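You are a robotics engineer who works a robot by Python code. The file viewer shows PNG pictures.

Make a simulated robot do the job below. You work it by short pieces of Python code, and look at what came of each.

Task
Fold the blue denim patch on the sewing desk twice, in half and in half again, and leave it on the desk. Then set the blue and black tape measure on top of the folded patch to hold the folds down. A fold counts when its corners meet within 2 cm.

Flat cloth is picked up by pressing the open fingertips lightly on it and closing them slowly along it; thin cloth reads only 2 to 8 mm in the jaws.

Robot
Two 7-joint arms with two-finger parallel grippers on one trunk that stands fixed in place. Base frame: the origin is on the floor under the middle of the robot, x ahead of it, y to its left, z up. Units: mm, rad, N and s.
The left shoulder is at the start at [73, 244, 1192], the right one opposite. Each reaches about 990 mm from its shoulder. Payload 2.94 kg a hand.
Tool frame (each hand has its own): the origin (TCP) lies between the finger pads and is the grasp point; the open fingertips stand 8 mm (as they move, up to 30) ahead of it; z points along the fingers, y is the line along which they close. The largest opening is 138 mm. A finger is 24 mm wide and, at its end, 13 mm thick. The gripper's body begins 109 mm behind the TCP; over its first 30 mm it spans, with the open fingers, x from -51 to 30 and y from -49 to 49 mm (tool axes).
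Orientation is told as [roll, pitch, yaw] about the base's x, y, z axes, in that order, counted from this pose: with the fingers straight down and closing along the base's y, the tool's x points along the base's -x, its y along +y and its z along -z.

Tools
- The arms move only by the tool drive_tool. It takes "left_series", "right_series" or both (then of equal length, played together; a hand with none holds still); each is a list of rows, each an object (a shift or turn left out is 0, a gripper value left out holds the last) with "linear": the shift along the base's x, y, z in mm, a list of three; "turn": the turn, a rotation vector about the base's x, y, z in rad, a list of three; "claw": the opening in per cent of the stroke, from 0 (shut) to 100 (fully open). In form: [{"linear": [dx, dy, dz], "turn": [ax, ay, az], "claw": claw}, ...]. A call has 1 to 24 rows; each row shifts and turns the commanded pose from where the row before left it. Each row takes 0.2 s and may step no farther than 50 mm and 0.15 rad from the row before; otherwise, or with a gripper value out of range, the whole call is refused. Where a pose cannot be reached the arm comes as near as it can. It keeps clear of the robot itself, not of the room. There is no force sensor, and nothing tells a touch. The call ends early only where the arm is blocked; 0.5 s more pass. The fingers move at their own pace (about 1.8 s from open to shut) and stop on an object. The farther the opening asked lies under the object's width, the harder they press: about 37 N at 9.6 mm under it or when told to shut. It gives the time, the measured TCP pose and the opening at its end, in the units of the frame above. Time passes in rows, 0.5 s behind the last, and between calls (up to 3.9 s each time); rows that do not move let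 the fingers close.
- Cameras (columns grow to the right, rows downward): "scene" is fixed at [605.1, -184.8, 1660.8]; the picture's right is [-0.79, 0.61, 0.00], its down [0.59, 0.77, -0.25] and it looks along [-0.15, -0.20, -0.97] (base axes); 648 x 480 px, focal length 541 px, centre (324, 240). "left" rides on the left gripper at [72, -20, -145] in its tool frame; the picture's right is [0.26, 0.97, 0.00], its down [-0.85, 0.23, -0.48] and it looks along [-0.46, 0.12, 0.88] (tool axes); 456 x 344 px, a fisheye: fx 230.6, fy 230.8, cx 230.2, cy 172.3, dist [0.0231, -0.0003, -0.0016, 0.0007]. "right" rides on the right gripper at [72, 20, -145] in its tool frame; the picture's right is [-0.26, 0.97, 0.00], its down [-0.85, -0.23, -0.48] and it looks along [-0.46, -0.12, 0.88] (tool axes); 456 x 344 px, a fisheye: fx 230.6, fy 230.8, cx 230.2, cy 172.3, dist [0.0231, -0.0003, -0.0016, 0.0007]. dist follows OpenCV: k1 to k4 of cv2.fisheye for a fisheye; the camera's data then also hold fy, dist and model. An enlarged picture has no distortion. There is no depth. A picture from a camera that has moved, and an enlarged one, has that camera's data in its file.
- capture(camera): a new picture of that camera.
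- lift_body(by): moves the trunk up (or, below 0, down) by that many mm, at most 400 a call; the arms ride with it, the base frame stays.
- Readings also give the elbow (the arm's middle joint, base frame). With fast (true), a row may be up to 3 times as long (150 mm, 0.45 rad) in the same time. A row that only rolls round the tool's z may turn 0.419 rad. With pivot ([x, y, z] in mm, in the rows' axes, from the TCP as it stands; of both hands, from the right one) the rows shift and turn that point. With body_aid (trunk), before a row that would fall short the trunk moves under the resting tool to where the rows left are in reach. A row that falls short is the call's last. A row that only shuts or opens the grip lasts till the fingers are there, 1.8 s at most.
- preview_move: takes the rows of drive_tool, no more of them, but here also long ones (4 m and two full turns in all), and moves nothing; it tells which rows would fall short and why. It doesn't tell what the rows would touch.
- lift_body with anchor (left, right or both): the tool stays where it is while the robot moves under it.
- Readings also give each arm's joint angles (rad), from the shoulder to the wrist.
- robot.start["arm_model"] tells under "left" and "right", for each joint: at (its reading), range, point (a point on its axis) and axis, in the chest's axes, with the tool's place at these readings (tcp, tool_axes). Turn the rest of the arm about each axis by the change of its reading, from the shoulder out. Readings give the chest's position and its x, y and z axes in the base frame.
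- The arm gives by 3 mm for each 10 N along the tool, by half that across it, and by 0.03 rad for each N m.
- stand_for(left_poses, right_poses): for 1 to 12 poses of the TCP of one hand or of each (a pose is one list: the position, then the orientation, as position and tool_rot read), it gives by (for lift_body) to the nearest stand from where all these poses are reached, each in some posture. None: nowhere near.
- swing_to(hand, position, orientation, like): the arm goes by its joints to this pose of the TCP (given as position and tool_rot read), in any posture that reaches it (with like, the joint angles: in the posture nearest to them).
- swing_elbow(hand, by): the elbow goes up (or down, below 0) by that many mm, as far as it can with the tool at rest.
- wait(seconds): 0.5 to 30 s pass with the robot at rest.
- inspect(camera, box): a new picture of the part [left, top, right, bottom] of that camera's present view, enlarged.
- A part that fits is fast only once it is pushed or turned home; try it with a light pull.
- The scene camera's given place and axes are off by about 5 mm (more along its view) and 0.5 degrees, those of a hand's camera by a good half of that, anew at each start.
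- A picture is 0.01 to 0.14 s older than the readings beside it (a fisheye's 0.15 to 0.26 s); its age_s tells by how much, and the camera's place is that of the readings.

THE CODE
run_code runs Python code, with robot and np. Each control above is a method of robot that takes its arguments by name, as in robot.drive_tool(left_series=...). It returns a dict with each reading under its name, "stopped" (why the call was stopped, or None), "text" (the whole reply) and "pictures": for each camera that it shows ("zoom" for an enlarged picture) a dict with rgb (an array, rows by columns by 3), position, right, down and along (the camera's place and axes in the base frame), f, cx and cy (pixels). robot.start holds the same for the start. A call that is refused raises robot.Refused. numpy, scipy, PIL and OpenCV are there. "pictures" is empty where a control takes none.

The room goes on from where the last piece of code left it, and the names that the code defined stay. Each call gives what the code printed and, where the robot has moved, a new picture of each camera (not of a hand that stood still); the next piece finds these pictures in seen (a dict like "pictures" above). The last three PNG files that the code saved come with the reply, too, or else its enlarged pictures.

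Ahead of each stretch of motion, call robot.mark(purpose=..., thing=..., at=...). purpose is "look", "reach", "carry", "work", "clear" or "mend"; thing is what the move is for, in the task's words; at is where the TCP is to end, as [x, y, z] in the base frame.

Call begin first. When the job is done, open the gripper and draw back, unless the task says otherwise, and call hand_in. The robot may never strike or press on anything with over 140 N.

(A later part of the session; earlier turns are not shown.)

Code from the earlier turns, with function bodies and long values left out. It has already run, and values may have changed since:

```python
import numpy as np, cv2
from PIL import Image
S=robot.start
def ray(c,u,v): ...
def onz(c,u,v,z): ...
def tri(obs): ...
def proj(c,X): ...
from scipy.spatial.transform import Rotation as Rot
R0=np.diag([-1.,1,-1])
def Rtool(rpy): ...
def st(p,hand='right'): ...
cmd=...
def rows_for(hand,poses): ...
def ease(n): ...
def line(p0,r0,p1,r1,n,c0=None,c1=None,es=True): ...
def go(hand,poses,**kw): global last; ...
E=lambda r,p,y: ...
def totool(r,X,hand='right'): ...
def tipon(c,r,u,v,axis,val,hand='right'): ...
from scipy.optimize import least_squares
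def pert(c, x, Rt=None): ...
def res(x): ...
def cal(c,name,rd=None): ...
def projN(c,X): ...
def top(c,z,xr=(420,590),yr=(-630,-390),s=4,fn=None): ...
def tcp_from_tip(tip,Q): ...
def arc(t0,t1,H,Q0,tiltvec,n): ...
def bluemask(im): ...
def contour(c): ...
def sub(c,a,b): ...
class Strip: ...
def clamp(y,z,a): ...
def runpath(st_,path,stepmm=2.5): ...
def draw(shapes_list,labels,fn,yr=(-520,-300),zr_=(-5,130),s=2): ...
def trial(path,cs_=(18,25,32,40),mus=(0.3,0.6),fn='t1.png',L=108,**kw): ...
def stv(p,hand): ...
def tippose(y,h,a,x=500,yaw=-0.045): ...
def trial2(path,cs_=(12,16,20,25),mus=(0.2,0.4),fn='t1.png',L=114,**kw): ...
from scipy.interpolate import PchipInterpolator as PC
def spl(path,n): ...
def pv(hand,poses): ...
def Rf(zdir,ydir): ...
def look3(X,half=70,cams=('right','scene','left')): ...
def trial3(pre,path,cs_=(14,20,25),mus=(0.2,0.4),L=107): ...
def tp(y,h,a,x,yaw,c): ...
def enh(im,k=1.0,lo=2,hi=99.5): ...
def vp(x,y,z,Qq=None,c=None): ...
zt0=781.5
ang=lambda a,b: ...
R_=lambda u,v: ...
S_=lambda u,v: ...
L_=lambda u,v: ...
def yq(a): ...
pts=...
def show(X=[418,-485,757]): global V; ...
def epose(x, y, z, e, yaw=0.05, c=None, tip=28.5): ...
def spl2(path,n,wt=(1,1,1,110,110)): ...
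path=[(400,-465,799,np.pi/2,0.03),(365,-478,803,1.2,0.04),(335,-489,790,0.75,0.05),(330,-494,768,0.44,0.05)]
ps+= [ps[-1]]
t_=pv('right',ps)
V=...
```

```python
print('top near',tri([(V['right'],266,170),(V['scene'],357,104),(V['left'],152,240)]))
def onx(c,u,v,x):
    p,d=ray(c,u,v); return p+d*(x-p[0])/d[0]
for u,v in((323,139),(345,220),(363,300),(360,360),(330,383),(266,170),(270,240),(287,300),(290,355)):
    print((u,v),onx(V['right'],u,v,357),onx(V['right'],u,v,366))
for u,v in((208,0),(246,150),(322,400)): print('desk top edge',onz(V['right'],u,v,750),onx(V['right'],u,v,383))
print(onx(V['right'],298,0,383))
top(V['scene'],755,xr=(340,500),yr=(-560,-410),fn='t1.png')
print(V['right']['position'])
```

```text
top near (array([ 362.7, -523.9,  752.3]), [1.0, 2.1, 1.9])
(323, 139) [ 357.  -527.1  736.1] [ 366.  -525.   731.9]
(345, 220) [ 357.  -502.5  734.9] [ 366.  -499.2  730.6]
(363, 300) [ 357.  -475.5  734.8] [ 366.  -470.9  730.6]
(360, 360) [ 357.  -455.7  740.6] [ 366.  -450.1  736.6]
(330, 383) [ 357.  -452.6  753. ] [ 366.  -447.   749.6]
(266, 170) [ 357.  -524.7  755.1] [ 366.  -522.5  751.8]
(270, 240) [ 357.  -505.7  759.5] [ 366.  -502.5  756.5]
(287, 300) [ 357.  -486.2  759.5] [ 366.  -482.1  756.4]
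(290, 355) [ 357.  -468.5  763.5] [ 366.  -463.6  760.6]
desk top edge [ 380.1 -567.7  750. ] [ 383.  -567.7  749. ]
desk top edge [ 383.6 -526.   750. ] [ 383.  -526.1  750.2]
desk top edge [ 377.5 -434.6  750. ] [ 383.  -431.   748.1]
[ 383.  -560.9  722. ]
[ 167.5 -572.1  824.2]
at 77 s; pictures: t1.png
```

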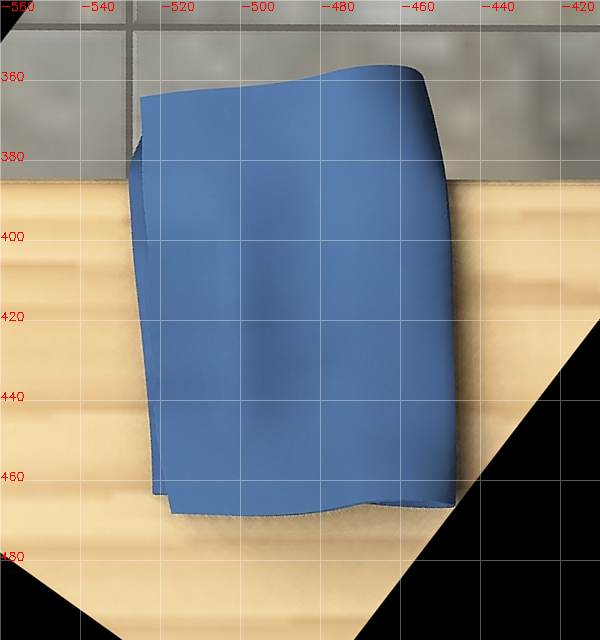

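```python
path=[(330,-494,768,0.44,0.05),(341,-493.5,755,0.27,0.05),(360,-493,751.5,0.17,0.05),(382,-492,751.5,0.17,0.05)]
ps=[epose(*p,c=43.5) for p in spl2(path,9)]; ps+=[ps[-1]]
t_=pv('right',ps);print(t_)
if t_.startswith('every'):
    robot.mark(purpose='reach',thing='blue denim patch',at=[float(a) for a in ps[-1][0]])
    r=go('right',ps); print(r['right_joint angles'],r['right_elbow'])
    V=look3([385,-492,752],60)
```

```text
every row is in reach
stopped None cmd [ 353.9 -493.4  756.3] meas [353.9, -493.1, 756.0] [-1.4, 0.001, 1.62] gap 59.9 t 78.8
[0.614, 1.468, -2.161, 1.752, -1.381, -1.534, 1.354] [144.2, -611.3, 1129.0]
at 79 s; pictures: scene, right, 245_zoom.png, 247_zoom.png, 249_zoom.png
```

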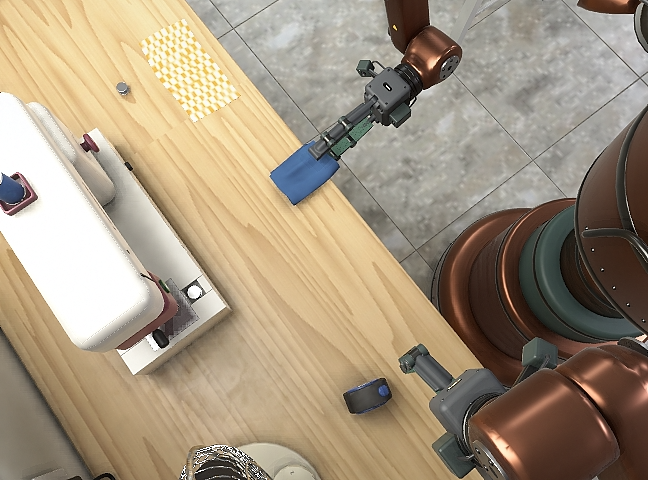

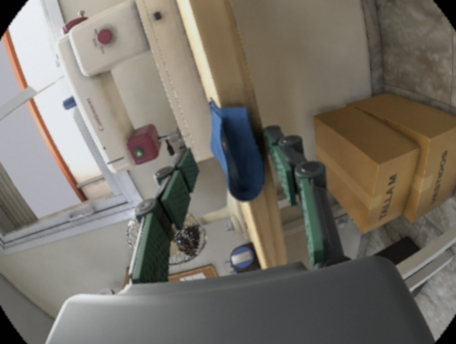

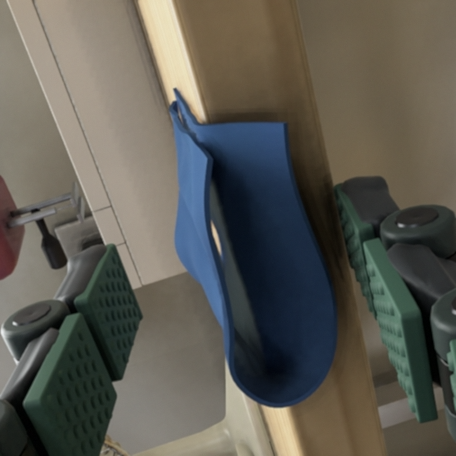

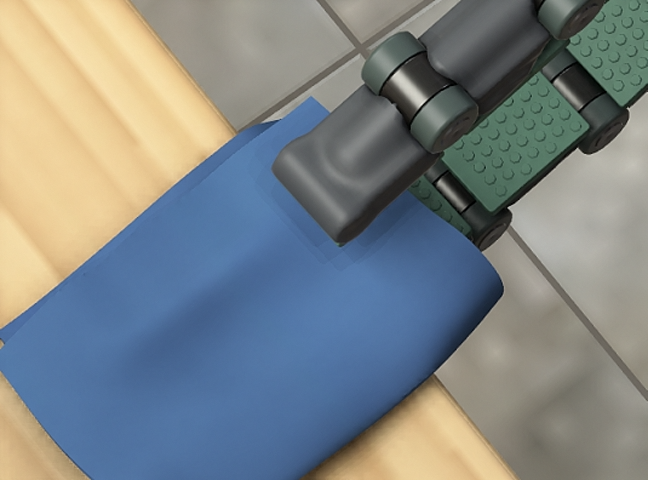

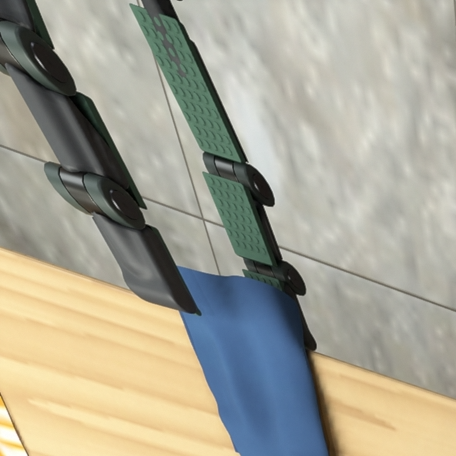

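```python
seq=[(381.5,53),(379,47),(376,41),(374.5,35),(374,28),(374.5,20),(375,11),(375.2,0),(375.3,0)]
ps=[epose(x,-492,751.5+0.15*i,0.17,0.05,c=g/1.38) for i,(x,g) in enumerate(seq)]
robot.mark(purpose='reach',thing='blue denim patch',at=[float(a) for a in ps[-1][0]])
r=go('right',ps)
V=look3([400,-492,752],70)
```

```text
stopped None cmd [ 347.2 -493.4  757.5] meas [347.2, -494.0, 756.8] [-1.399, -0.001, 1.622] gap 2.3 t 87.1
at 89 s; pictures: scene, right, 253_zoom.png, 255_zoom.png, 257_zoom.png
```

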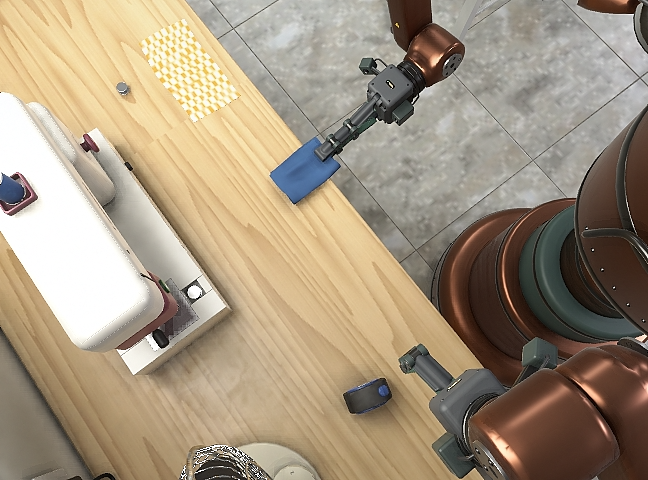

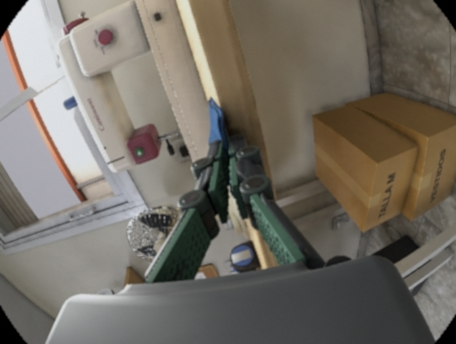

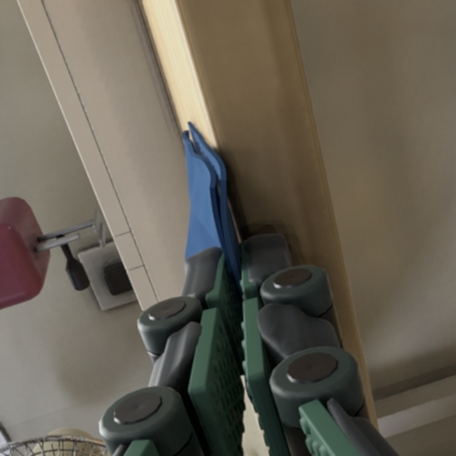

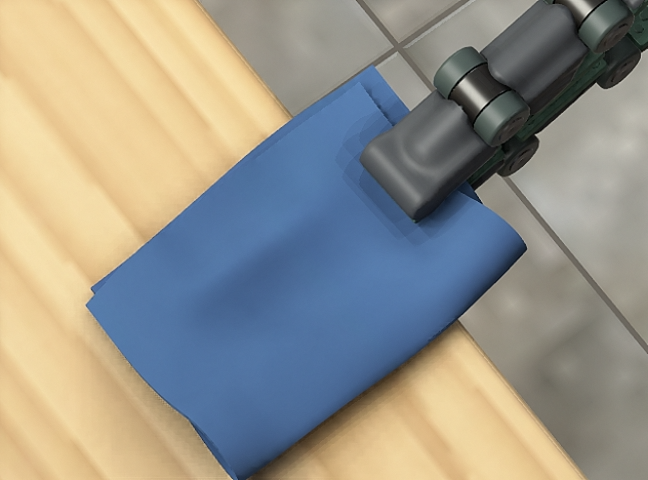

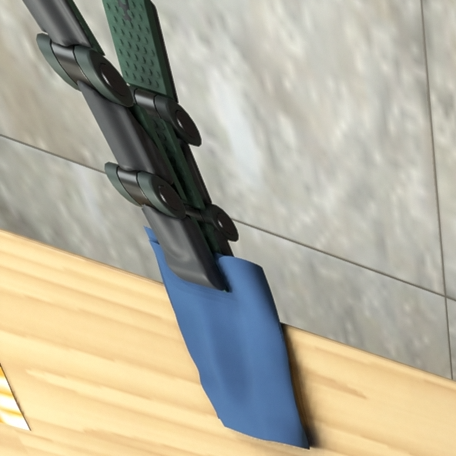

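```python
def clamp(y,z,a): return [y,z],-a
def trial4(path,cs_=(14,20,30,45),mus=(0.3,0.6),L=91):
    SL=[];lb=[]
    for c in cs_:
        for mu in mus:
            s_=Strip(L,c,mu,N=24); s_.k=60*max(1,(c/20)**3); s_.th[:]=-path[0][2]; s_.P=s_.pts(s_.th,np.array(path[0][:2],float)); s_.Nf=np.zeros(s_.N); s_.step(*clamp(*path[0]))
            sh=runpath(s_,path); SL.append(sh); lb.append(f'c={c} mu={mu} edge={s_.P[-1,0]:.0f} edge-tip={s_.P[-1,0]-path[-1][0]:.0f}')
    draw(SL,lb,'t1.png',yr=(370,570),zr_=(-5,110))
path2=[(450,102,1.85),(460,88,1.9),(482,78,1.9),(500,64,1.8),(505,50,1.45),(497,38,1.05),(482,27,0.7),(468,17,0.45)]
trial4(path2)
for y in (-330,-360):
  for yw in (0.05,0.3):
    print(y,yw,pv('right',[epose(385,-485,800,0.6,0.05),epose(420,-420,860,1.4,yw)]+[epose(x,y+np.tan(yw)*(x-470),751+h,e,yw) for x,h,e in path2])[:300])
```

```text
-330 0.05 every row is in reach
-330 0.3 every row is in reach
-360 0.05 every row is in reach
-360 0.3 every row is in reach
at 94 s; pictures: scene, t1.png
```

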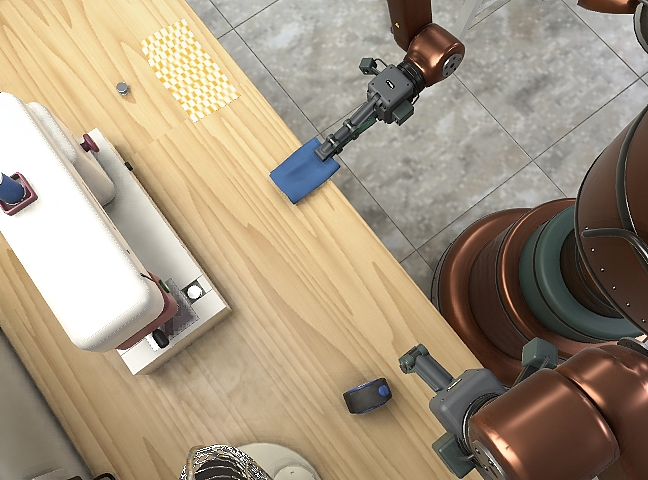

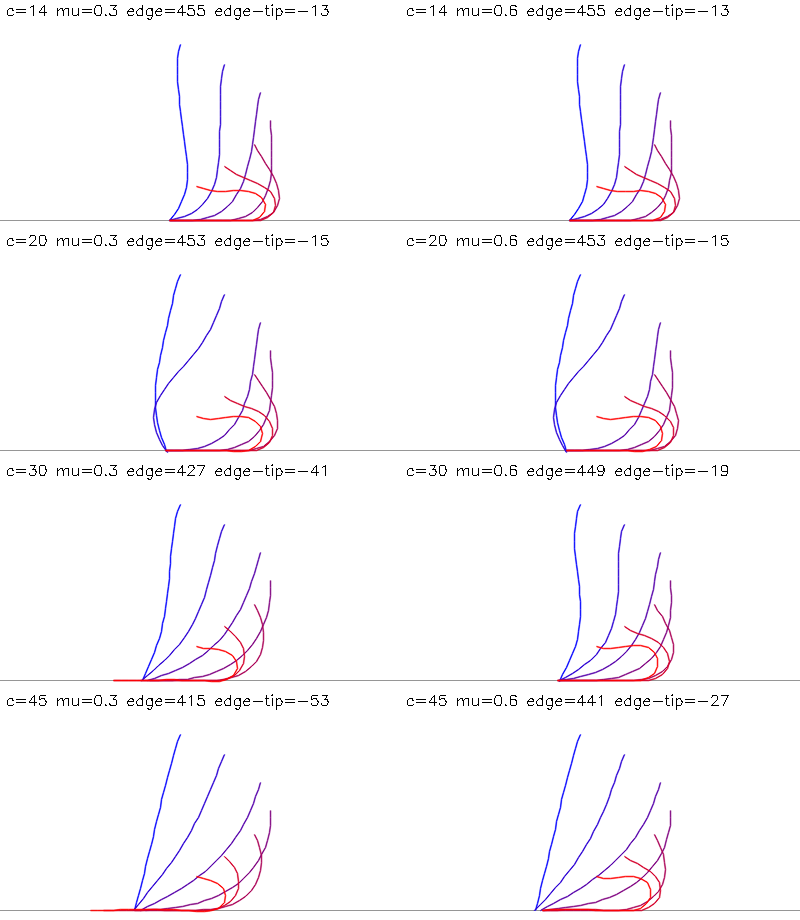

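```python
path=[(375.3,-492,752.7,0.17,0.05),(376,-491,780,0.42,0.05),(390,-484,825,0.85,0.06),(408,-445,862,1.3,0.11),(420,-385,868,1.6,0.17),(425,-350,862,1.7,0.2)]
ps=[epose(*p) for p in spl2(path,17)]; ps+=[ps[-1]]
t_=pv('right',ps);print(t_,max(np.linalg.norm(q['turn']) for q in rows_for('right',ps)))
if t_.startswith('every'):
    robot.mark(purpose='work',thing='blue denim patch',at=[float(a) for a in ps[-1][0]])
    r=go('right',ps); print(r['right_joint angles'],r['right_elbow'])
    V=look3([422,-350,820],75)
```

```text
every row is in reach 0.13316018761214415
stopped None cmd [ 428.6 -349.3  890.3] meas [430.3, -348.8, 890.6] [0.128, 0.003, 1.769] gap 3.5 t 103.4
[-0.84, 2.477, 0.625, 2.206, 1.957, -0.902, -0.885] [239.3, -492.3, 1383.4]
at 105 s; pictures: scene, right, 267_zoom.png, 269_zoom.png, 271_zoom.png
```

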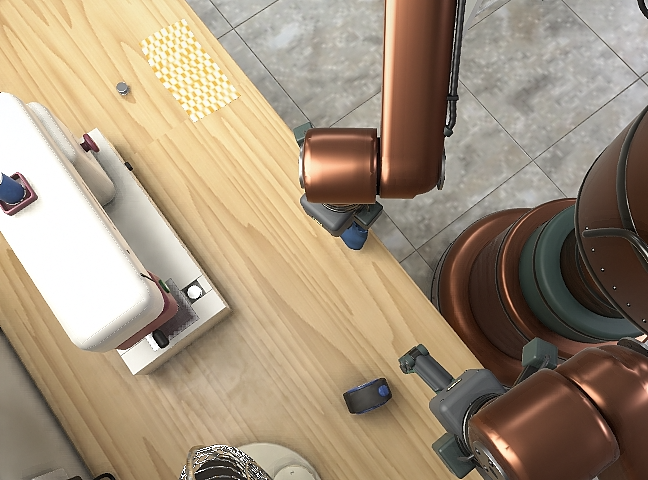

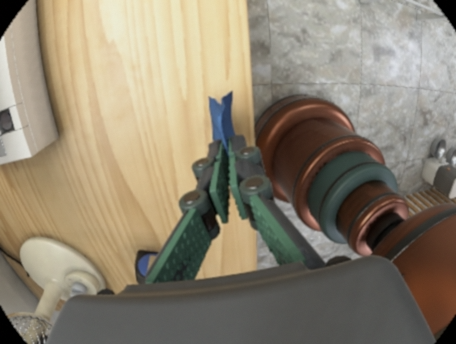

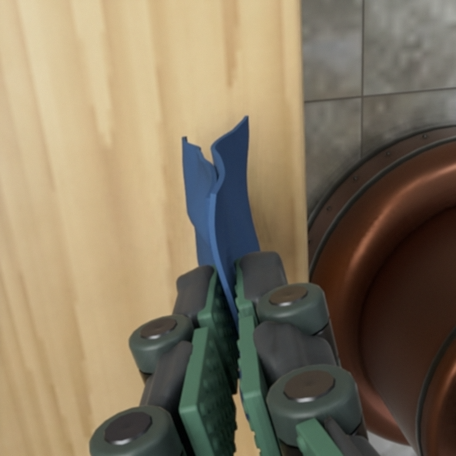

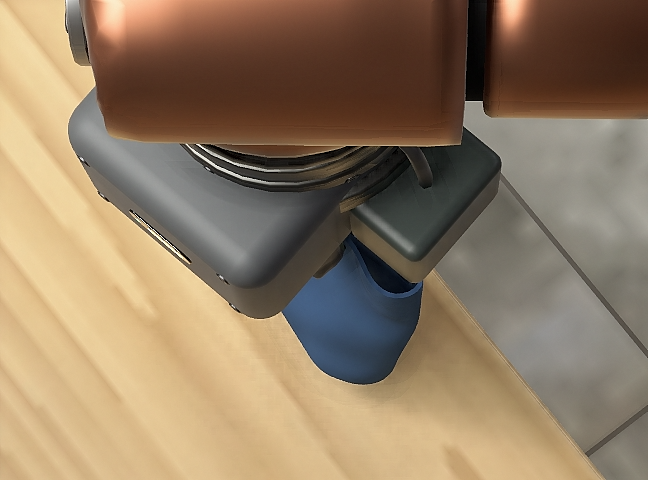

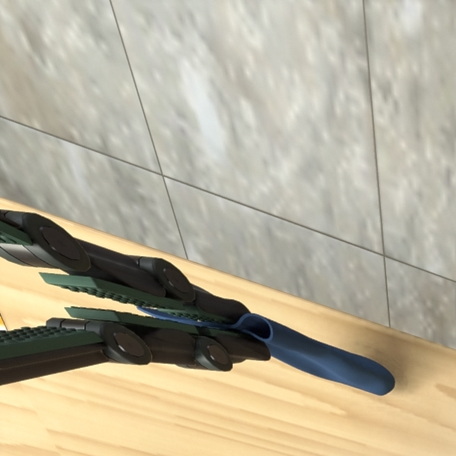

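```python
def ep(x,h,e,yw=0.2,dy=0): return (x,-350+np.tan(0.2)*(x-425)+dy,751+h,e,yw)
path=[ep(425,111,1.7),ep(430,97,1.87),ep(445,87,1.94),ep(470,78,1.94),ep(491,65,1.86),ep(499,52,1.6)]
ps=[epose(*p) for p in spl2(path,15)]; ps+=[ps[-1]]
t_=pv('right',ps);print(t_,max(np.linalg.norm(q['turn']) for q in rows_for('right',ps)))
if t_.startswith('every'):
    robot.mark(purpose='work',thing='blue denim patch',at=[float(a) for a in ps[-1][0]])
    r=go('right',ps); print(r['right_joint angles'],r['right_elbow'])
    V=look3([470,-340,775],70)
```

```text
right hand would fall short: row 5, 6, 7, 8, 9 (row 5: joint 1, 2 at its end (1 is at the shoulder); short by 8.0 mm and 0.017 rad; another posture of the arm reaches the last pose; with body_aid the robot looks for a place from which the rows are in reach) 0.0659554265711149
at 110 s; pictures: scene
```

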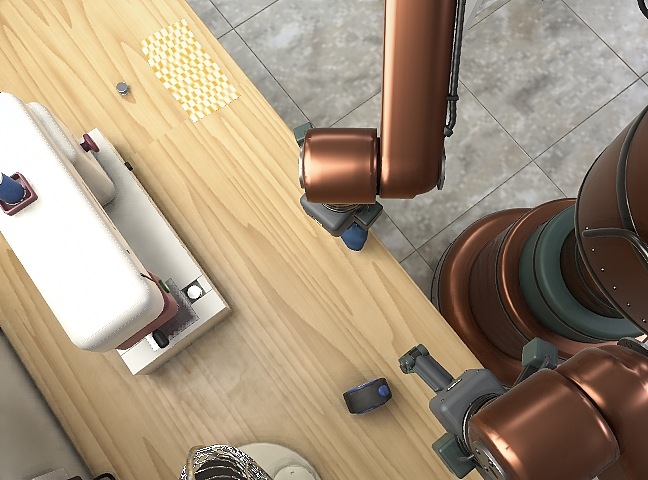

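```python
def variant(emax,dy,yw,dx=0):
    f=lambda x,h,e,k=1:(x+dx*k,-350+dy*k+np.tan(yw)*(x-425),751+h,e,0.2+(yw-0.2)*k)
    return [f(425,111,1.7,0),f(430,97,min(1.87,emax)),f(445,87,emax),f(470,78,emax),f(491,65,emax-0.08),f(499,52,1.6)]
for emax,dy,yw in ((1.8,0,0.2),(1.72,0,0.2),(1.94,-25,0.2),(1.85,-15,0.2),(1.85,0,0.0),(1.94,-15,0.0)):
    ps=[epose(*p) for p in spl2(variant(emax,dy,yw),15)]
    print(emax,dy,yw,pv('right',ps)[:160])
```

```text
1.8 0 0.2 right hand would fall short: row 8, 9 (row 8: joint 1, 2 at its end (1 is at the shoulder); short by 4.0 mm and 0.0 rad; another posture of the arm reaches the 
1.72 0 0.2 every row is in reach
1.94 -25 0.2 right hand would fall short: row 6, 7, 8, 9 (row 6: joint 1, 2 at its end (1 is at the shoulder); short by 6.0 mm and 0.017 rad; another posture of the arm reac
1.85 -15 0.2 right hand would fall short: row 8, 9 (row 8: joint 1, 2 at its end (1 is at the shoulder); short by 10.0 mm and 0.0 rad; another posture of the arm reaches the
1.85 0 0.0 right hand would fall short: row 8, 9 (row 8: joint 1, 2 at its end (1 is at the shoulder); short by 6.0 mm and 0.0 rad; another posture of the arm reaches the 
1.94 -15 0.0 right hand would fall short: row 7, 8, 9 (row 7: joint 1, 2 at its end (1 is at the shoulder); short by 10.0 mm and 0.0 rad; another posture of the arm reaches
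at 116 s; pictures: scene
```

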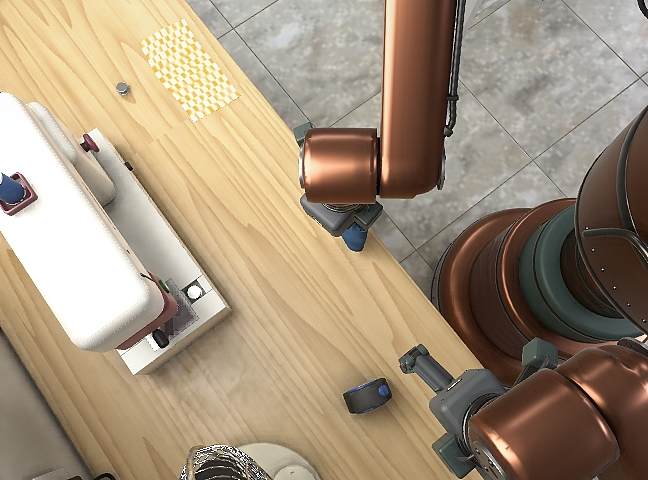

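```python
robot.mark(purpose='work',thing='blue denim patch',at=[float(a) for a in cmd['right'][0]])
r=robot.swing_elbow(hand='right',by=-150); print(r['stopped'],r['right_position'],r['right_tool_rot'],r['right_joint angles'],r['right_elbow'],cmd['right'][0])
ps=[epose(*p) for p in spl2(path,15)]; ps+=[ps[-1]]
t_=pv('right',ps);print(t_)
if t_.startswith('every'):
    robot.mark(purpose='work',thing='blue denim patch',at=[float(a) for a in ps[-1][0]])
    r=go('right',ps); print(r['right_joint angles'],r['right_elbow'])
    V=look3([470,-340,775],70)
```

```text
None [430.5, -348.7, 890.3] [0.13, 0.003, 1.769] [-1.131, 2.335, 0.974, 2.199, 1.812, -1.094, -0.817] [223.6, -531.8, 1335.5] [ 428.6 -349.3  890.3]
right hand would fall short: row 5, 6, 7, 8, 9 (row 5: joint 1, 2 at its end (1 is at the shoulder); short by 8.0 mm and 0.017 rad; another posture of the arm reaches the last pose; with body_aid the robot looks for a place from which the rows are in reach)
at 118 s; pictures: scene
```

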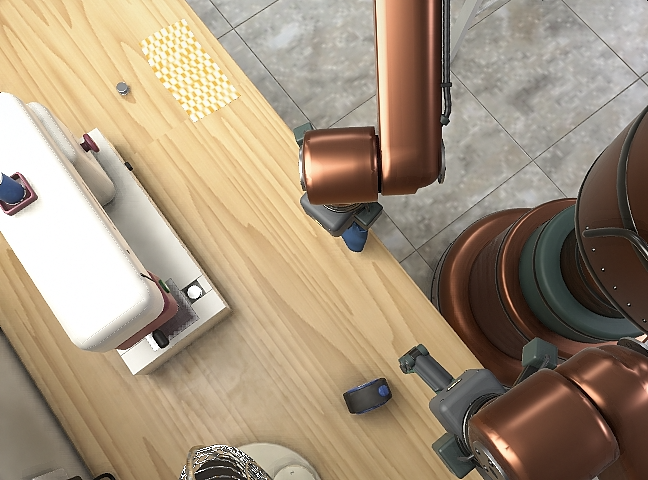

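```python
path=[ep(425,111,1.7),ep(427,98,1.71),ep(440,89.5,1.71),ep(468,81,1.70),ep(490,68,1.66),ep(500,54,1.5)]
ps=[epose(*p) for p in spl2(path,14)]; ps+=[ps[-1]]
t_=pv('right',ps);print(t_)
print(pv('right',[ps[-1]]+[epose(*p) for p in (ep(495,40,1.1),ep(480,27,0.7),ep(465,17,0.45))]))
if t_.startswith('every'):
    robot.mark(purpose='work',thing='blue denim patch',at=[float(a) for a in ps[-1][0]])
    r=go('right',ps); print(r['right_joint angles'],r['right_elbow'])
    V=look3([470,-340,775],70)
```

```text
every row is in reach
right hand would fall short: row 3, 4 (row 3: joint 1, 2 at its end (1 is at the shoulder); short by 11.0 mm and 0.14 rad; another posture of the arm reaches the last pose; with body_aid the robot looks for a place from which the rows are in reach)
stopped None cmd [ 498.  -335.2  833.4] meas [495.9, -333.9, 832.6] [-0.073, -0.001, 1.77] gap 2.7 t 126.0
[-1.168, 2.487, 0.805, 2.117, 1.562, -0.735, -0.674] [266.4, -501.6, 1329.5]
at 128 s; pictures: scene, right, 289_zoom.png, 291_zoom.png, 293_zoom.png
```

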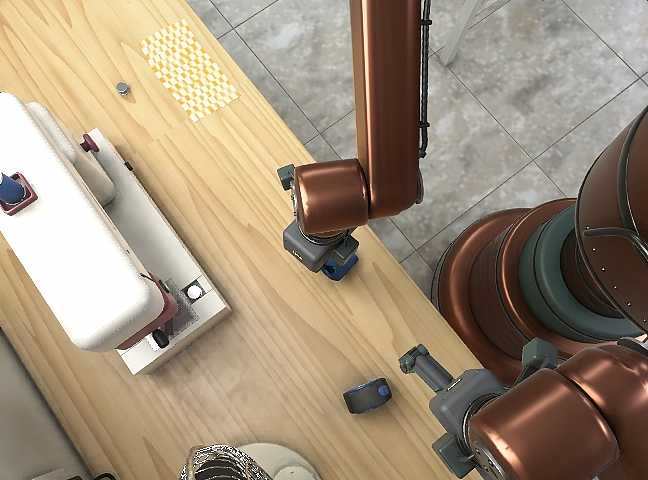

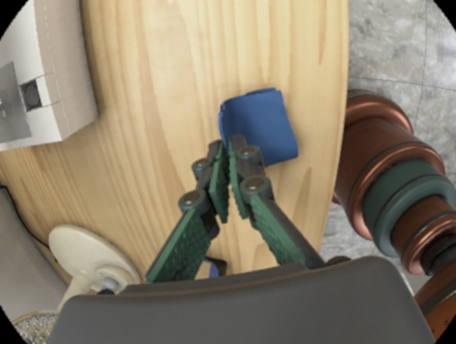

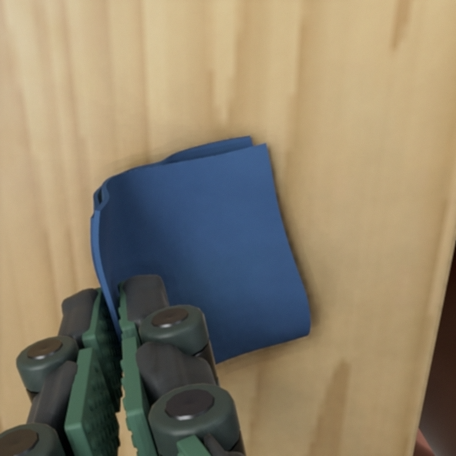

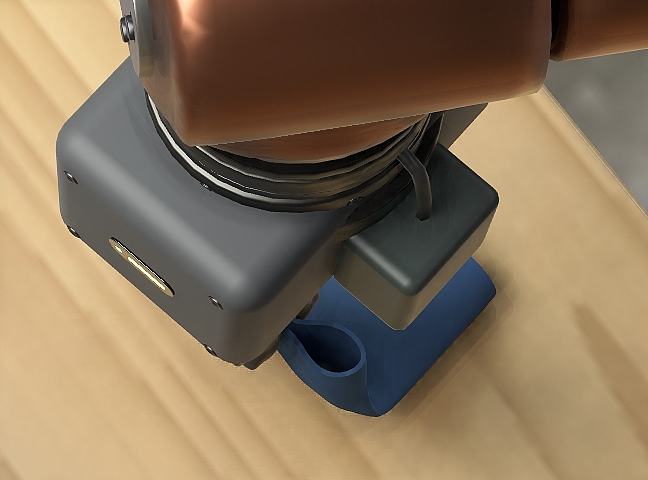

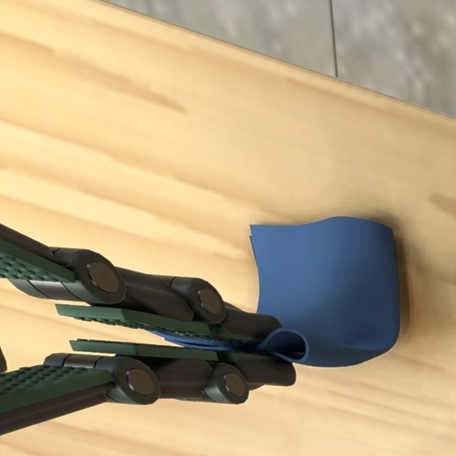

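```python
AM=S['arm_model']
def fk(hand,q,rd):
    m=AM[hand]; Rr=np.eye(3); t=np.zeros(3); pts=[]
    for i in range(7):
        a=np.array(m['axis'][i]);a/=np.linalg.norm(a);p=np.array(m['point'][i]); pts.append(Rr@p+t)
        Ri=Rot.from_rotvec(a*(q[i]-m['at'][i])).as_matrix(); t=Rr@(p-Ri@p)+t; Rr=Rr@Ri
    C=np.array(rd['chest axes']).T; cp=np.array(rd['chest position'])
    return cp+C@(Rr@np.array(m['tcp'])+t), C@Rr@np.array(m['tool_axes']).T, [cp+C@p for p in pts]
print(fk('right',r['right_joint angles'],r)[:2],r['right_position'],Rtool(r['right_tool_rot']))
def ik(hand,P,Qq,q0,rd,fix=None):
    Rt=Qq.as_matrix()@R0; rg=np.array(AM[hand]['range'])
    def f(q):
        p,Rr,_=fk(hand,q,rd); e=np.r_[(p-P)/300,Rot.from_matrix(Rr@Rt.T).as_rotvec(),1e-3*(q-q0)]
        return e if fix is None else np.r_[e,q[fix[0]]-fix[1]]
    s=least_squares(f,np.array(q0,float)); return s.x,np.abs(s.fun[:6]).max(),np.minimum(s.x-rg[:,0],rg[:,1]-s.x).min()
np.set_printoptions(precision=2,suppress=True)
q=np.array(r['right_joint angles'])
for j1 in np.arange(-1.1,2.3,0.3):
    q,e,mg=ik('right',*cmd['right'],q,r,(0,j1)); print(q,round(e,4),round(mg,2),fk('right',q,r)[2][3])
np.set_printoptions(precision=1,suppress=True)
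print('inner corner',tri([(V['right'],267,143),(V['left'],250,225)]),'outer',onz(V['right'],250,136,751),'loop end',tri([(V['right'],309,333),(V['scene'],495,290),(V['left'],392,229)]))
top(V['right'],753,xr=(400,540),yr=(-420,-270),fn='t1.png')
```

```text
(array([ 498.2, -333. ,  834.7]), array([[ 0.2, -1. ,  0.1],
       [-1. , -0.2,  0. ],
       [-0. , -0.1, -1. ]])) [495.9, -333.9, 832.6] [[ 0.2 -1.   0.1]
 [-1.  -0.2  0. ]
 [-0.  -0.1 -1. ]]
[-1.1   2.53  0.71  2.12  1.6  -0.68 -0.68] 0.0 0.04 [ 275.14 -489.31 1343.14]
[-0.81  3.08  0.24  2.03  2.7  -0.22 -1.45] 0.0055 -0.51 [ 331.66 -300.8  1413.04]
[-0.65  3.04  0.13  2.28  2.   -0.09 -0.79] 0.1243 -0.47 [ 295.79 -308.79 1451.99]
[-0.47  2.88  0.05  2.41  1.78 -0.16 -0.66] 0.266 -0.31 [ 239.34 -359.03 1482.53]
[ 0.23  0.74 -0.13  2.28  0.85 -1.95 -1.09] 0.0934 0.05 [ 140.82 -492.43  907.99]
[ 0.4   0.78 -0.24  2.18  0.95 -2.02 -1.  ] 0.0 -0.01 [ 198.07 -495.26  934.88]
[ 0.7   1.31 -0.8   2.22  1.26 -1.47 -0.75] 0.0 0.29 [ 218.3  -582.69 1114.08]
[ 1.    1.43 -1.19  2.24  1.32 -1.26 -0.69] 0.0 0.28 [ 234.51 -583.03 1183.23]
[ 1.3   1.46 -1.56  2.24  1.34 -1.11 -0.65] 0.0 0.27 [ 248.79 -573.49 1231.72]
[ 1.6   1.44 -1.92  2.24  1.37 -0.96 -0.62] 0.0 0.27 [ 264.2  -556.9  1275.74]
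[ 1.9   1.36 -2.31  2.23  1.39 -0.77 -0.58] 0.0 0.26 [ 285.17 -526.47 1325.52]
[ 2.2   1.08 -2.77  2.22  1.45 -0.4  -0.5 ] 0.0 -0.2 [ 326.75 -441.39 1397.7 ]
inner corner (array([ 451.3, -369.8,  753.1]), [1.4, 1.4]) outer [ 455.5 -372.3  751. ] loop end (array([ 434.3, -300.3,  755.9]), [3.1, 2.7, 2.1])
at 128 s; pictures: t1.png
```

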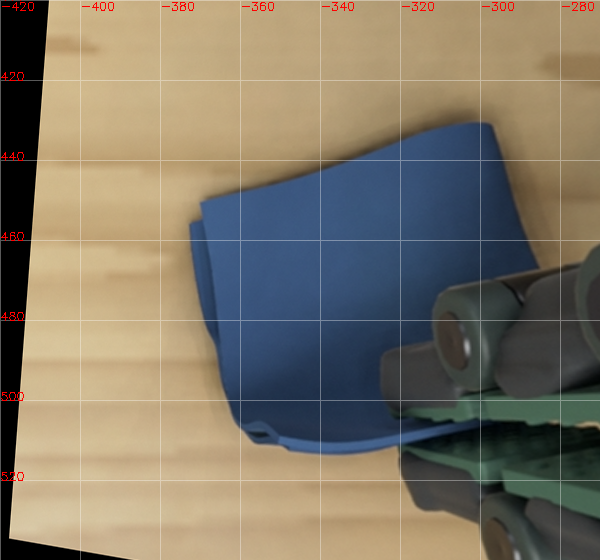

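```python
rd0={'chest position':r['chest position'],'chest axes':r['chest axes']}; print(rd0)
qnow=np.array(r['right_joint angles'])
rg=np.array(AM['right']['range'])
def track(poses,q0,rd,hand='right'):
    q=np.array(q0,float);out=[]; rg=np.array(AM[hand]['range'])
    for P,Qq,_ in poses:
        Rt=Qq.as_matrix()@R0; qp=q.copy()
        def f(q):
            p,Rr,_=fk(hand,q,rd); mg=np.minimum(q-rg[:,0],rg[:,1]-q)
            return np.r_[(p-P)/300,Rot.from_matrix(Rr@Rt.T).as_rotvec(),3e-3*(q-qp),0.02*np.maximum(0.2-mg,0)]
        s=least_squares(f,np.clip(q,rg[:,0]+1e-3,rg[:,1]-1e-3),bounds=(rg[:,0],rg[:,1])); q=s.x; out.append((q.copy(),np.abs(s.fun[:6]).max()))
    return out
rest=[ep(500,54,1.5),ep(495,40,1.1),ep(480,27,0.7),ep(462,17,0.42)]
PS=[epose(*p) for p in spl2(rest,12)]
np.set_printoptions(precision=2,suppress=True)
for dz in (0,-100,-200,100,200):
    q=qnow
    for k in np.linspace(0,1,5):
        rd={'chest position':np.array(rd0['chest position'])+[0,0,dz*k],'chest axes':rd0['chest axes']}
        (q,e0),=track([(cmd['right'][0],cmd['right'][1],None)],q,rd)
    o=track(PS,q,rd); print(dz,round(e0,3),np.array([e for _,e in o]),q,o[-1][0])
np.set_printoptions(precision=1,suppress=True)
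```

```text
{'chest position': [31.3, 0.2, 1181.9], 'chest axes': [[0.9964, 0.0001, -0.0843], [-0.0001, 1.0, 0.0003], [0.0843, -0.0003, 0.9964]]}
0 0.0 [0.   0.   0.   0.   0.   0.   0.01 0.07 0.12 0.16 0.2  0.22] [-1.08  2.54  0.68  2.12  1.61 -0.65 -0.68] [-1.15  2.57 -0.08  2.2  -0.98 -1.1   1.42]
-100 0.0 [0.   0.   0.   0.   0.   0.   0.   0.   0.   0.   0.   0.03] [-0.95  2.37  0.86  2.16  1.8  -0.95 -0.82] [-1.15  2.57 -0.1   2.29 -0.97 -1.32  1.34]
-200 0.0 [0.   0.   0.   0.   0.   0.05 0.09 0.07 0.04 0.01 0.   0.  ] [-0.77  2.3   0.95  2.11  1.99 -1.19 -0.9 ] [-0.99  1.61  0.25  2.5  -0.68 -0.57  0.42]
100 0.145 [0.14 0.14 0.15 0.17 0.2  0.23 0.27 0.32 0.36 0.4  0.43 0.45] [-1.15  2.57  0.51  2.13  1.26 -0.41 -0.45] [-1.15  2.57 -0.05  2.13 -1.   -0.91  1.48]
200 0.411 [0.42 0.43 0.45 0.47 0.49 0.52 0.56 0.6  0.63 0.66 0.69 0.71] [-1.15  2.57  0.34  2.14  0.97 -0.26 -0.23] [-1.15  2.57 -0.03  2.08 -1.02 -0.76  1.53]
at 128 s; pictures: none, as the robot has not moved
```

```python
np.set_printoptions(precision=2,suppress=True)
ql=np.array(r['left_joint angles']); print(ql,r['left_position'])
for lean in (0,0.3):
  for dz in (0,-100):
    rd={'chest position':np.array(rd0['chest position'])+[0,0,dz],'chest axes':rd0['chest axes']}
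    Ql=lambda yw:Rot.from_rotvec([0,0,yw])*Rot.from_rotvec([0,lean,0])
    PL=line([507,-59,992+dz],E(0,0,0),[562,-125,805],Ql(-0.29),5)+line([562,-125,850],Ql(-0.29),[478,-328,850],Ql(-1.32),8)+[(np.array([478,-328,808.]),Ql(-1.32),None)]
    o=track(PL,ql,rd,'left'); print(lean,dz,np.array([e for _,e in o]),o[-1][0])
np.set_printoptions(precision=1,suppress=True)
for ef in (0.95,0.85,0.75):
    rest=[ep(500,54,1.5),ep(494,40,1.25),ep(478,26,0.5*(1.25+ef)-0.05),ep(461,15,ef)]
    print(ef,pv('right',[epose(*p) for p in spl2(rest,12)])[:150])
```

```text
[ 1.36  0.37 -0.86  1.88  1.42 -2.01  1.66] [508.1, -59.3, 992.5]
0 0 [0. 0. 0. 0. 0. 0. 0. 0. 0. 0. 0. 0. 0. 0.] [ 1.7  -0.31 -1.5   0.86  1.6  -1.33  0.18]
0 -100 [0. 0. 0. 0. 0. 0. 0. 0. 0. 0. 0. 0. 0. 0.] [ 1.79 -0.23 -1.3   0.98  1.56 -1.51  0.23]
0.3 0 [0.   0.   0.   0.   0.   0.   0.   0.   0.   0.02 0.04 0.07 0.09 0.11] [ 1.75 -0.4  -1.52  0.71  1.68 -1.52  0.11]
0.3 -100 [0.   0.   0.   0.   0.   0.   0.   0.   0.   0.   0.03 0.05 0.07 0.08] [ 1.94 -0.4  -1.43  0.63  1.8  -1.66  0.07]
0.95 every row is in reach
0.85 right hand would fall short: row 11, 12 (row 11: joint 1, 2 at its end (1 is at the shoulder); short by 4.0 mm and 0.017 rad; another posture of the a
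0.75 right hand would fall short: row 10, 11, 12 (row 10: joint 1, 2 at its end (1 is at the shoulder); short by 7.0 mm and 0.052 rad; another posture of t
at 133 s; pictures: scene
```

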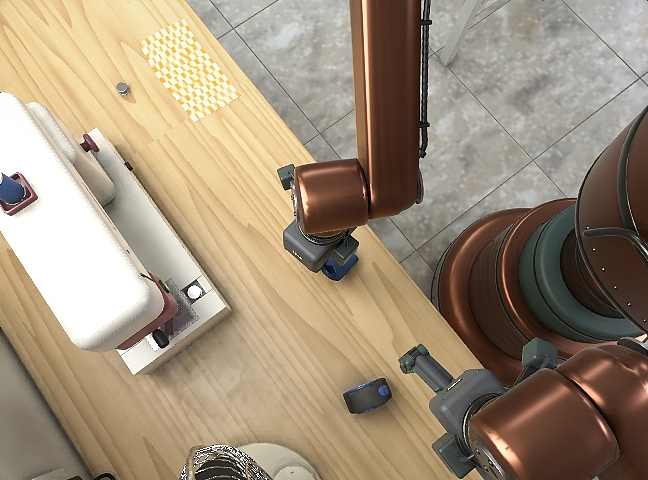

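```python
robot.mark(purpose='work',thing='blue denim patch',at=[float(a) for a in cmd['right'][0]])
r=robot.lift_body(by=-100,anchor='right'); print(r['text'])
for ef in (0.7,0.55,0.45):
    rest=[ep(500,54,1.5),ep(494,41,1.15),ep(479,28,0.5*(1.15+ef)-0.05),ep(461,17,ef)]
    print(ef,pv('right',[epose(*p) for p in spl2(rest,13)])[:150])
V=look3([470,-340,775],70)
top(V['right'],753,xr=(400,540),yr=(-420,-270),fn='t1.png')
```

```text
time_s: 135.8
left_position: [506.2, -59.3, 892.8]
left_tool_rot: [0.0, 0.001, 0.0]
left_finger_gap: 137.8
left_joint angles: [1.443, 0.415, -0.866, 1.977, 1.471, -2.0, 1.756]
left_elbow: [468.6, 269.7, 1006.4]
right_position: [498.3, -333.9, 834.5]
right_tool_rot: [-0.073, -0.001, 1.77]
right_finger_gap: 3.7
right_joint angles: [-0.848, 2.26, 0.874, 2.265, 1.73, -1.007, -0.749]
right_elbow: [231.2, -538.7, 1250.4]
trunk travel left (down, up): [-250.0, 484.0]
chest position: [59.4, -1.8, 1078.5]
chest axes: [[0.9862, 0.0, -0.1653], [0.0, 1.0, 0.0004], [0.1653, -0.0004, 0.9862]]
0.7 right hand would fall short: row 6, 7, 8, 9, 10, 11, 12, 13 (row 6: joint 1, 4 at its end (1 is at the shoulder); short by 5.0 mm and 0.052 rad; anoth
0.55 right hand would fall short: row 6, 7, 8, 9, 10, 11, 12, 13 (row 6: joint 1, 4 at its end (1 is at the shoulder); short by 8.0 mm and 0.105 rad; anoth
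0.45 right hand would fall short: row 5, 6, 7, 8, 9, 10, 11, 12, 13 (row 5: joint 1, 4 at its end (1 is at the shoulder); short by 3.0 mm and 0.035 rad; an
at 138 s; pictures: scene, left, t1.png
```

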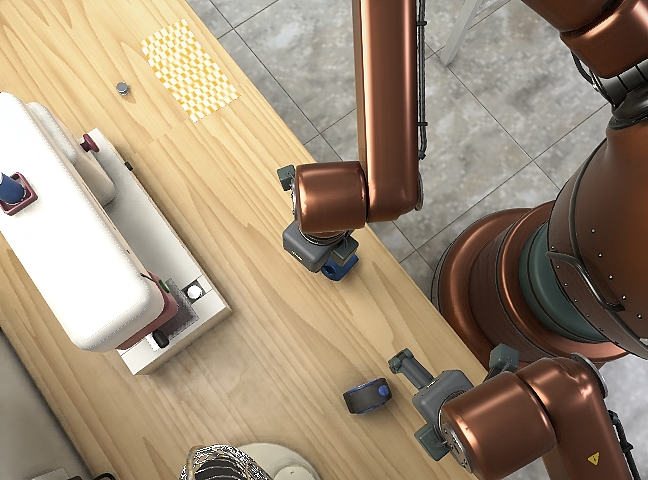

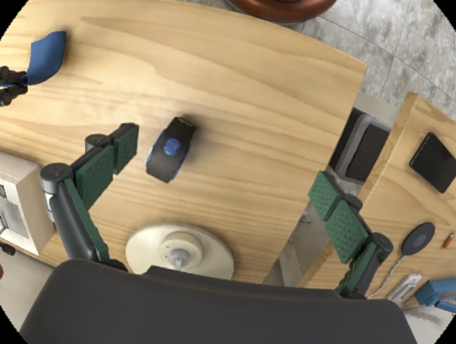

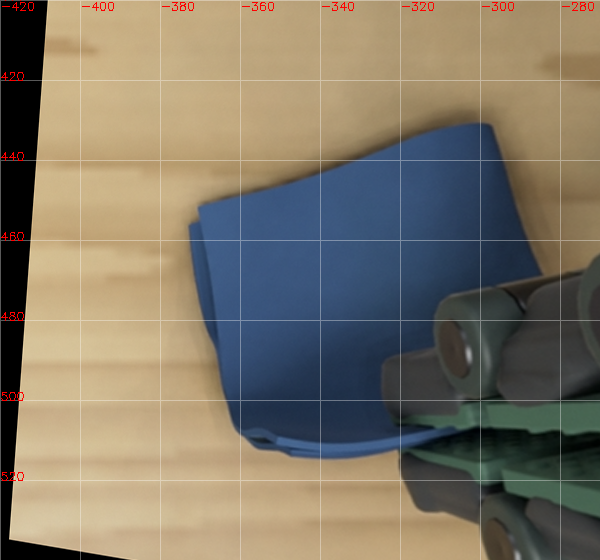

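```python
rd1={'chest position':r['chest position'],'chest axes':r['chest axes']}; qnow=np.array(r['right_joint angles'])
np.set_printoptions(precision=2,suppress=True)
def selfmotion(q0,rd,sgn,n=70,hand='right'):
    P,Rt,_=fk(hand,q0,rd); q=np.array(q0,float); prev=None; out=[]
    def g(q):
        p,Rr,_=fk(hand,q,rd); return np.r_[(p-P)/300,Rot.from_matrix(Rr@Rt.T).as_rotvec()]
    for k in range(n):
        J=np.array([(g(q+1e-5*e)-g(q))/1e-5 for e in np.eye(7)]).T; nv=np.linalg.svd(J)[2][-1]
        nv*=np.sign(nv@prev) if prev is not None else sgn*np.sign(nv[0]); prev=nv; q=q+0.1*nv
        for _ in range(2): q=q-np.linalg.pinv(J)@g(q)
        out.append(q.copy())
    return out
for q in selfmotion(qnow,rd1,1,60)[::3]: print(q,round(np.minimum(q-rg[:,0],rg[:,1]-q).min(),2),fk('right',q,rd1)[2][3])
np.set_printoptions(precision=1,suppress=True)
```

```text
[-0.79  2.28  0.8   2.27  1.75 -0.98 -0.75] 0.25 [ 231.13 -537.12 1257.17]
[-0.62  2.36  0.61  2.27  1.81 -0.87 -0.78] 0.21 [ 235.72 -515.15 1285.79]
[-0.49  2.48  0.43  2.27  1.91 -0.74 -0.83] 0.09 [ 242.67 -481.45 1318.58]
[-0.42  2.62  0.31  2.27  2.05 -0.6  -0.92] -0.06 [ 251.83 -437.87 1348.35]
[-0.39  2.75  0.23  2.25  2.24 -0.5  -1.06] -0.19 [ 261.4  -394.24 1368.  ]
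[-0.38  2.86  0.19  2.23  2.45 -0.43 -1.22] -0.3 [ 269.94 -357.35 1378.14]
[-0.38  2.95  0.15  2.19  2.66 -0.4  -1.41] -0.38 [ 277.42 -326.75 1382.46]
[-0.39  3.03  0.12  2.15  2.88 -0.4  -1.59] -0.46 [ 284.28 -299.9  1383.32]
[-0.4   3.1   0.09  2.11  3.09 -0.41 -1.78] -0.53 [ 290.89 -274.66 1381.7 ]
[-0.42  3.17  0.04  2.07  3.3  -0.44 -1.97] -0.61 [ 297.56 -249.44 1377.75]
[-0.43  3.25 -0.02  2.03  3.51 -0.49 -2.16] -0.69 [ 304.51 -222.91 1371.08]
[-0.46  3.34 -0.09  1.99  3.71 -0.55 -2.33] -0.85 [ 311.96 -194.04 1360.7 ]
[-0.49  3.44 -0.18  1.96  3.9  -0.64 -2.49] -1.04 [ 320.   -162.26 1345.08]
[-0.54  3.55 -0.28  1.93  4.08 -0.75 -2.63] -1.22 [ 328.5  -128.21 1322.45]
[-0.6   3.67 -0.41  1.91  4.24 -0.88 -2.73] -1.38 [ 336.93  -94.19 1291.7 ]
[-0.68  3.79 -0.55  1.89  4.38 -1.03 -2.81] -1.52 [ 344.48  -63.69 1253.46]
[-0.79  3.9  -0.71  1.88  4.51 -1.18 -2.86] -1.64 [ 350.41  -39.73 1210.11]
[-0.91  4.   -0.89  1.87  4.62 -1.33 -2.88] -1.75 [ 354.33  -23.76 1164.74]
[-1.06  4.07 -1.07  1.87  4.72 -1.47 -2.89] -1.86 [ 356.23  -15.62 1119.92]
[-1.21  4.12 -1.27  1.86  4.81 -1.61 -2.88] -1.95 [ 356.28  -14.36 1077.08]
at 138 s; pictures: none, as the robot has not moved
```

```python
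def restpath(dx,dy,ef):
    f=lambda x,h,e,k=1:ep(x+dx*k,h,e,0.2,dy*k)
    return [f(500,54,1.5,0),f(500,53,1.45),f(494,41,1.15),f(479,28,0.5*(1.15+ef)-0.05),f(461,17,ef)]
import itertools
for dx,dy in ((30,0),(50,0),(70,0),(30,-30),(50,-30),(0,-50)):
    ps=[epose(*p) for p in spl2(restpath(dx,dy,0.5),16)]
    o=track(ps,qnow,rd1); print(dx,dy,round(max(e for _,e in o),3),pv('right',ps)[:130])
```

```text
30 0 0.0 every row is in reach
50 0 0.0 every row is in reach
70 0 0.0 every row is in reach
30 -30 0.0 every row is in reach
50 -30 0.0 every row is in reach
0 -50 0.001 every row is in reach
at 147 s; pictures: scene
```

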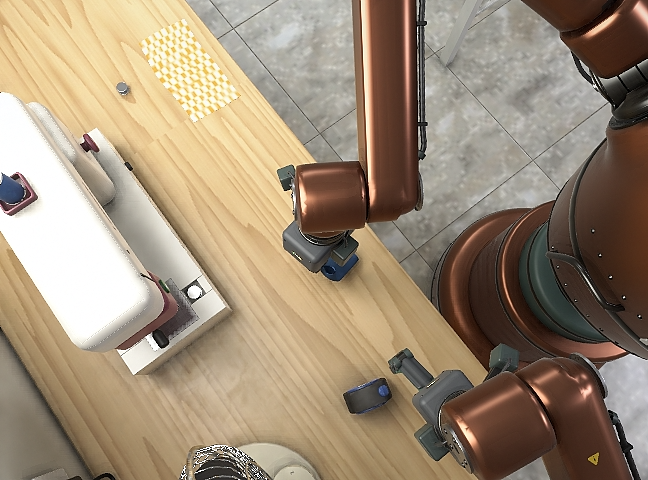

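```python
path=[ep(500,54,1.5),ep(530,54,1.47,0.2,0),ep(552,51,1.4,0.21,1),ep(548,42,1.17,0.22,3),ep(536,33,0.92,0.23,5)]
ps=[epose(*p) for p in spl2(path,12)]; ps+=[ps[-1]]
t_=pv('right',ps);print(t_)
if t_.startswith('every'):
    robot.mark(purpose='work',thing='blue denim patch',at=[float(a) for a in ps[-1][0]])
    r=go('right',ps); print(r['right_joint angles'],r['right_elbow'])
    V=look3([520,-325,768],60)
    top(V['right'],753,xr=(450,590),yr=(-400,-260),fn='t1.png')
    Image.fromarray(np.hstack([cv2.resize(V[n]['rgb'],None,fx=1.5,fy=1.5,interpolation=cv2.INTER_CUBIC) for n in('right','left')])).save('t2.png'); Image.fromarray(V['scene']['rgb']).save('t3.png')
```

```text
every row is in reach
stopped None cmd [ 519.2 -326.4  806.7] meas [519.4, -324.7, 805.9] [-0.651, -0.003, 1.802] gap 3.7 t 154.5
[-1.023, 2.068, 0.571, 2.438, 0.342, -0.614, 0.012] [171.6, -585.0, 1202.9]
at 156 s; pictures: scene, right, t1.png, t2.png, t3.png
```

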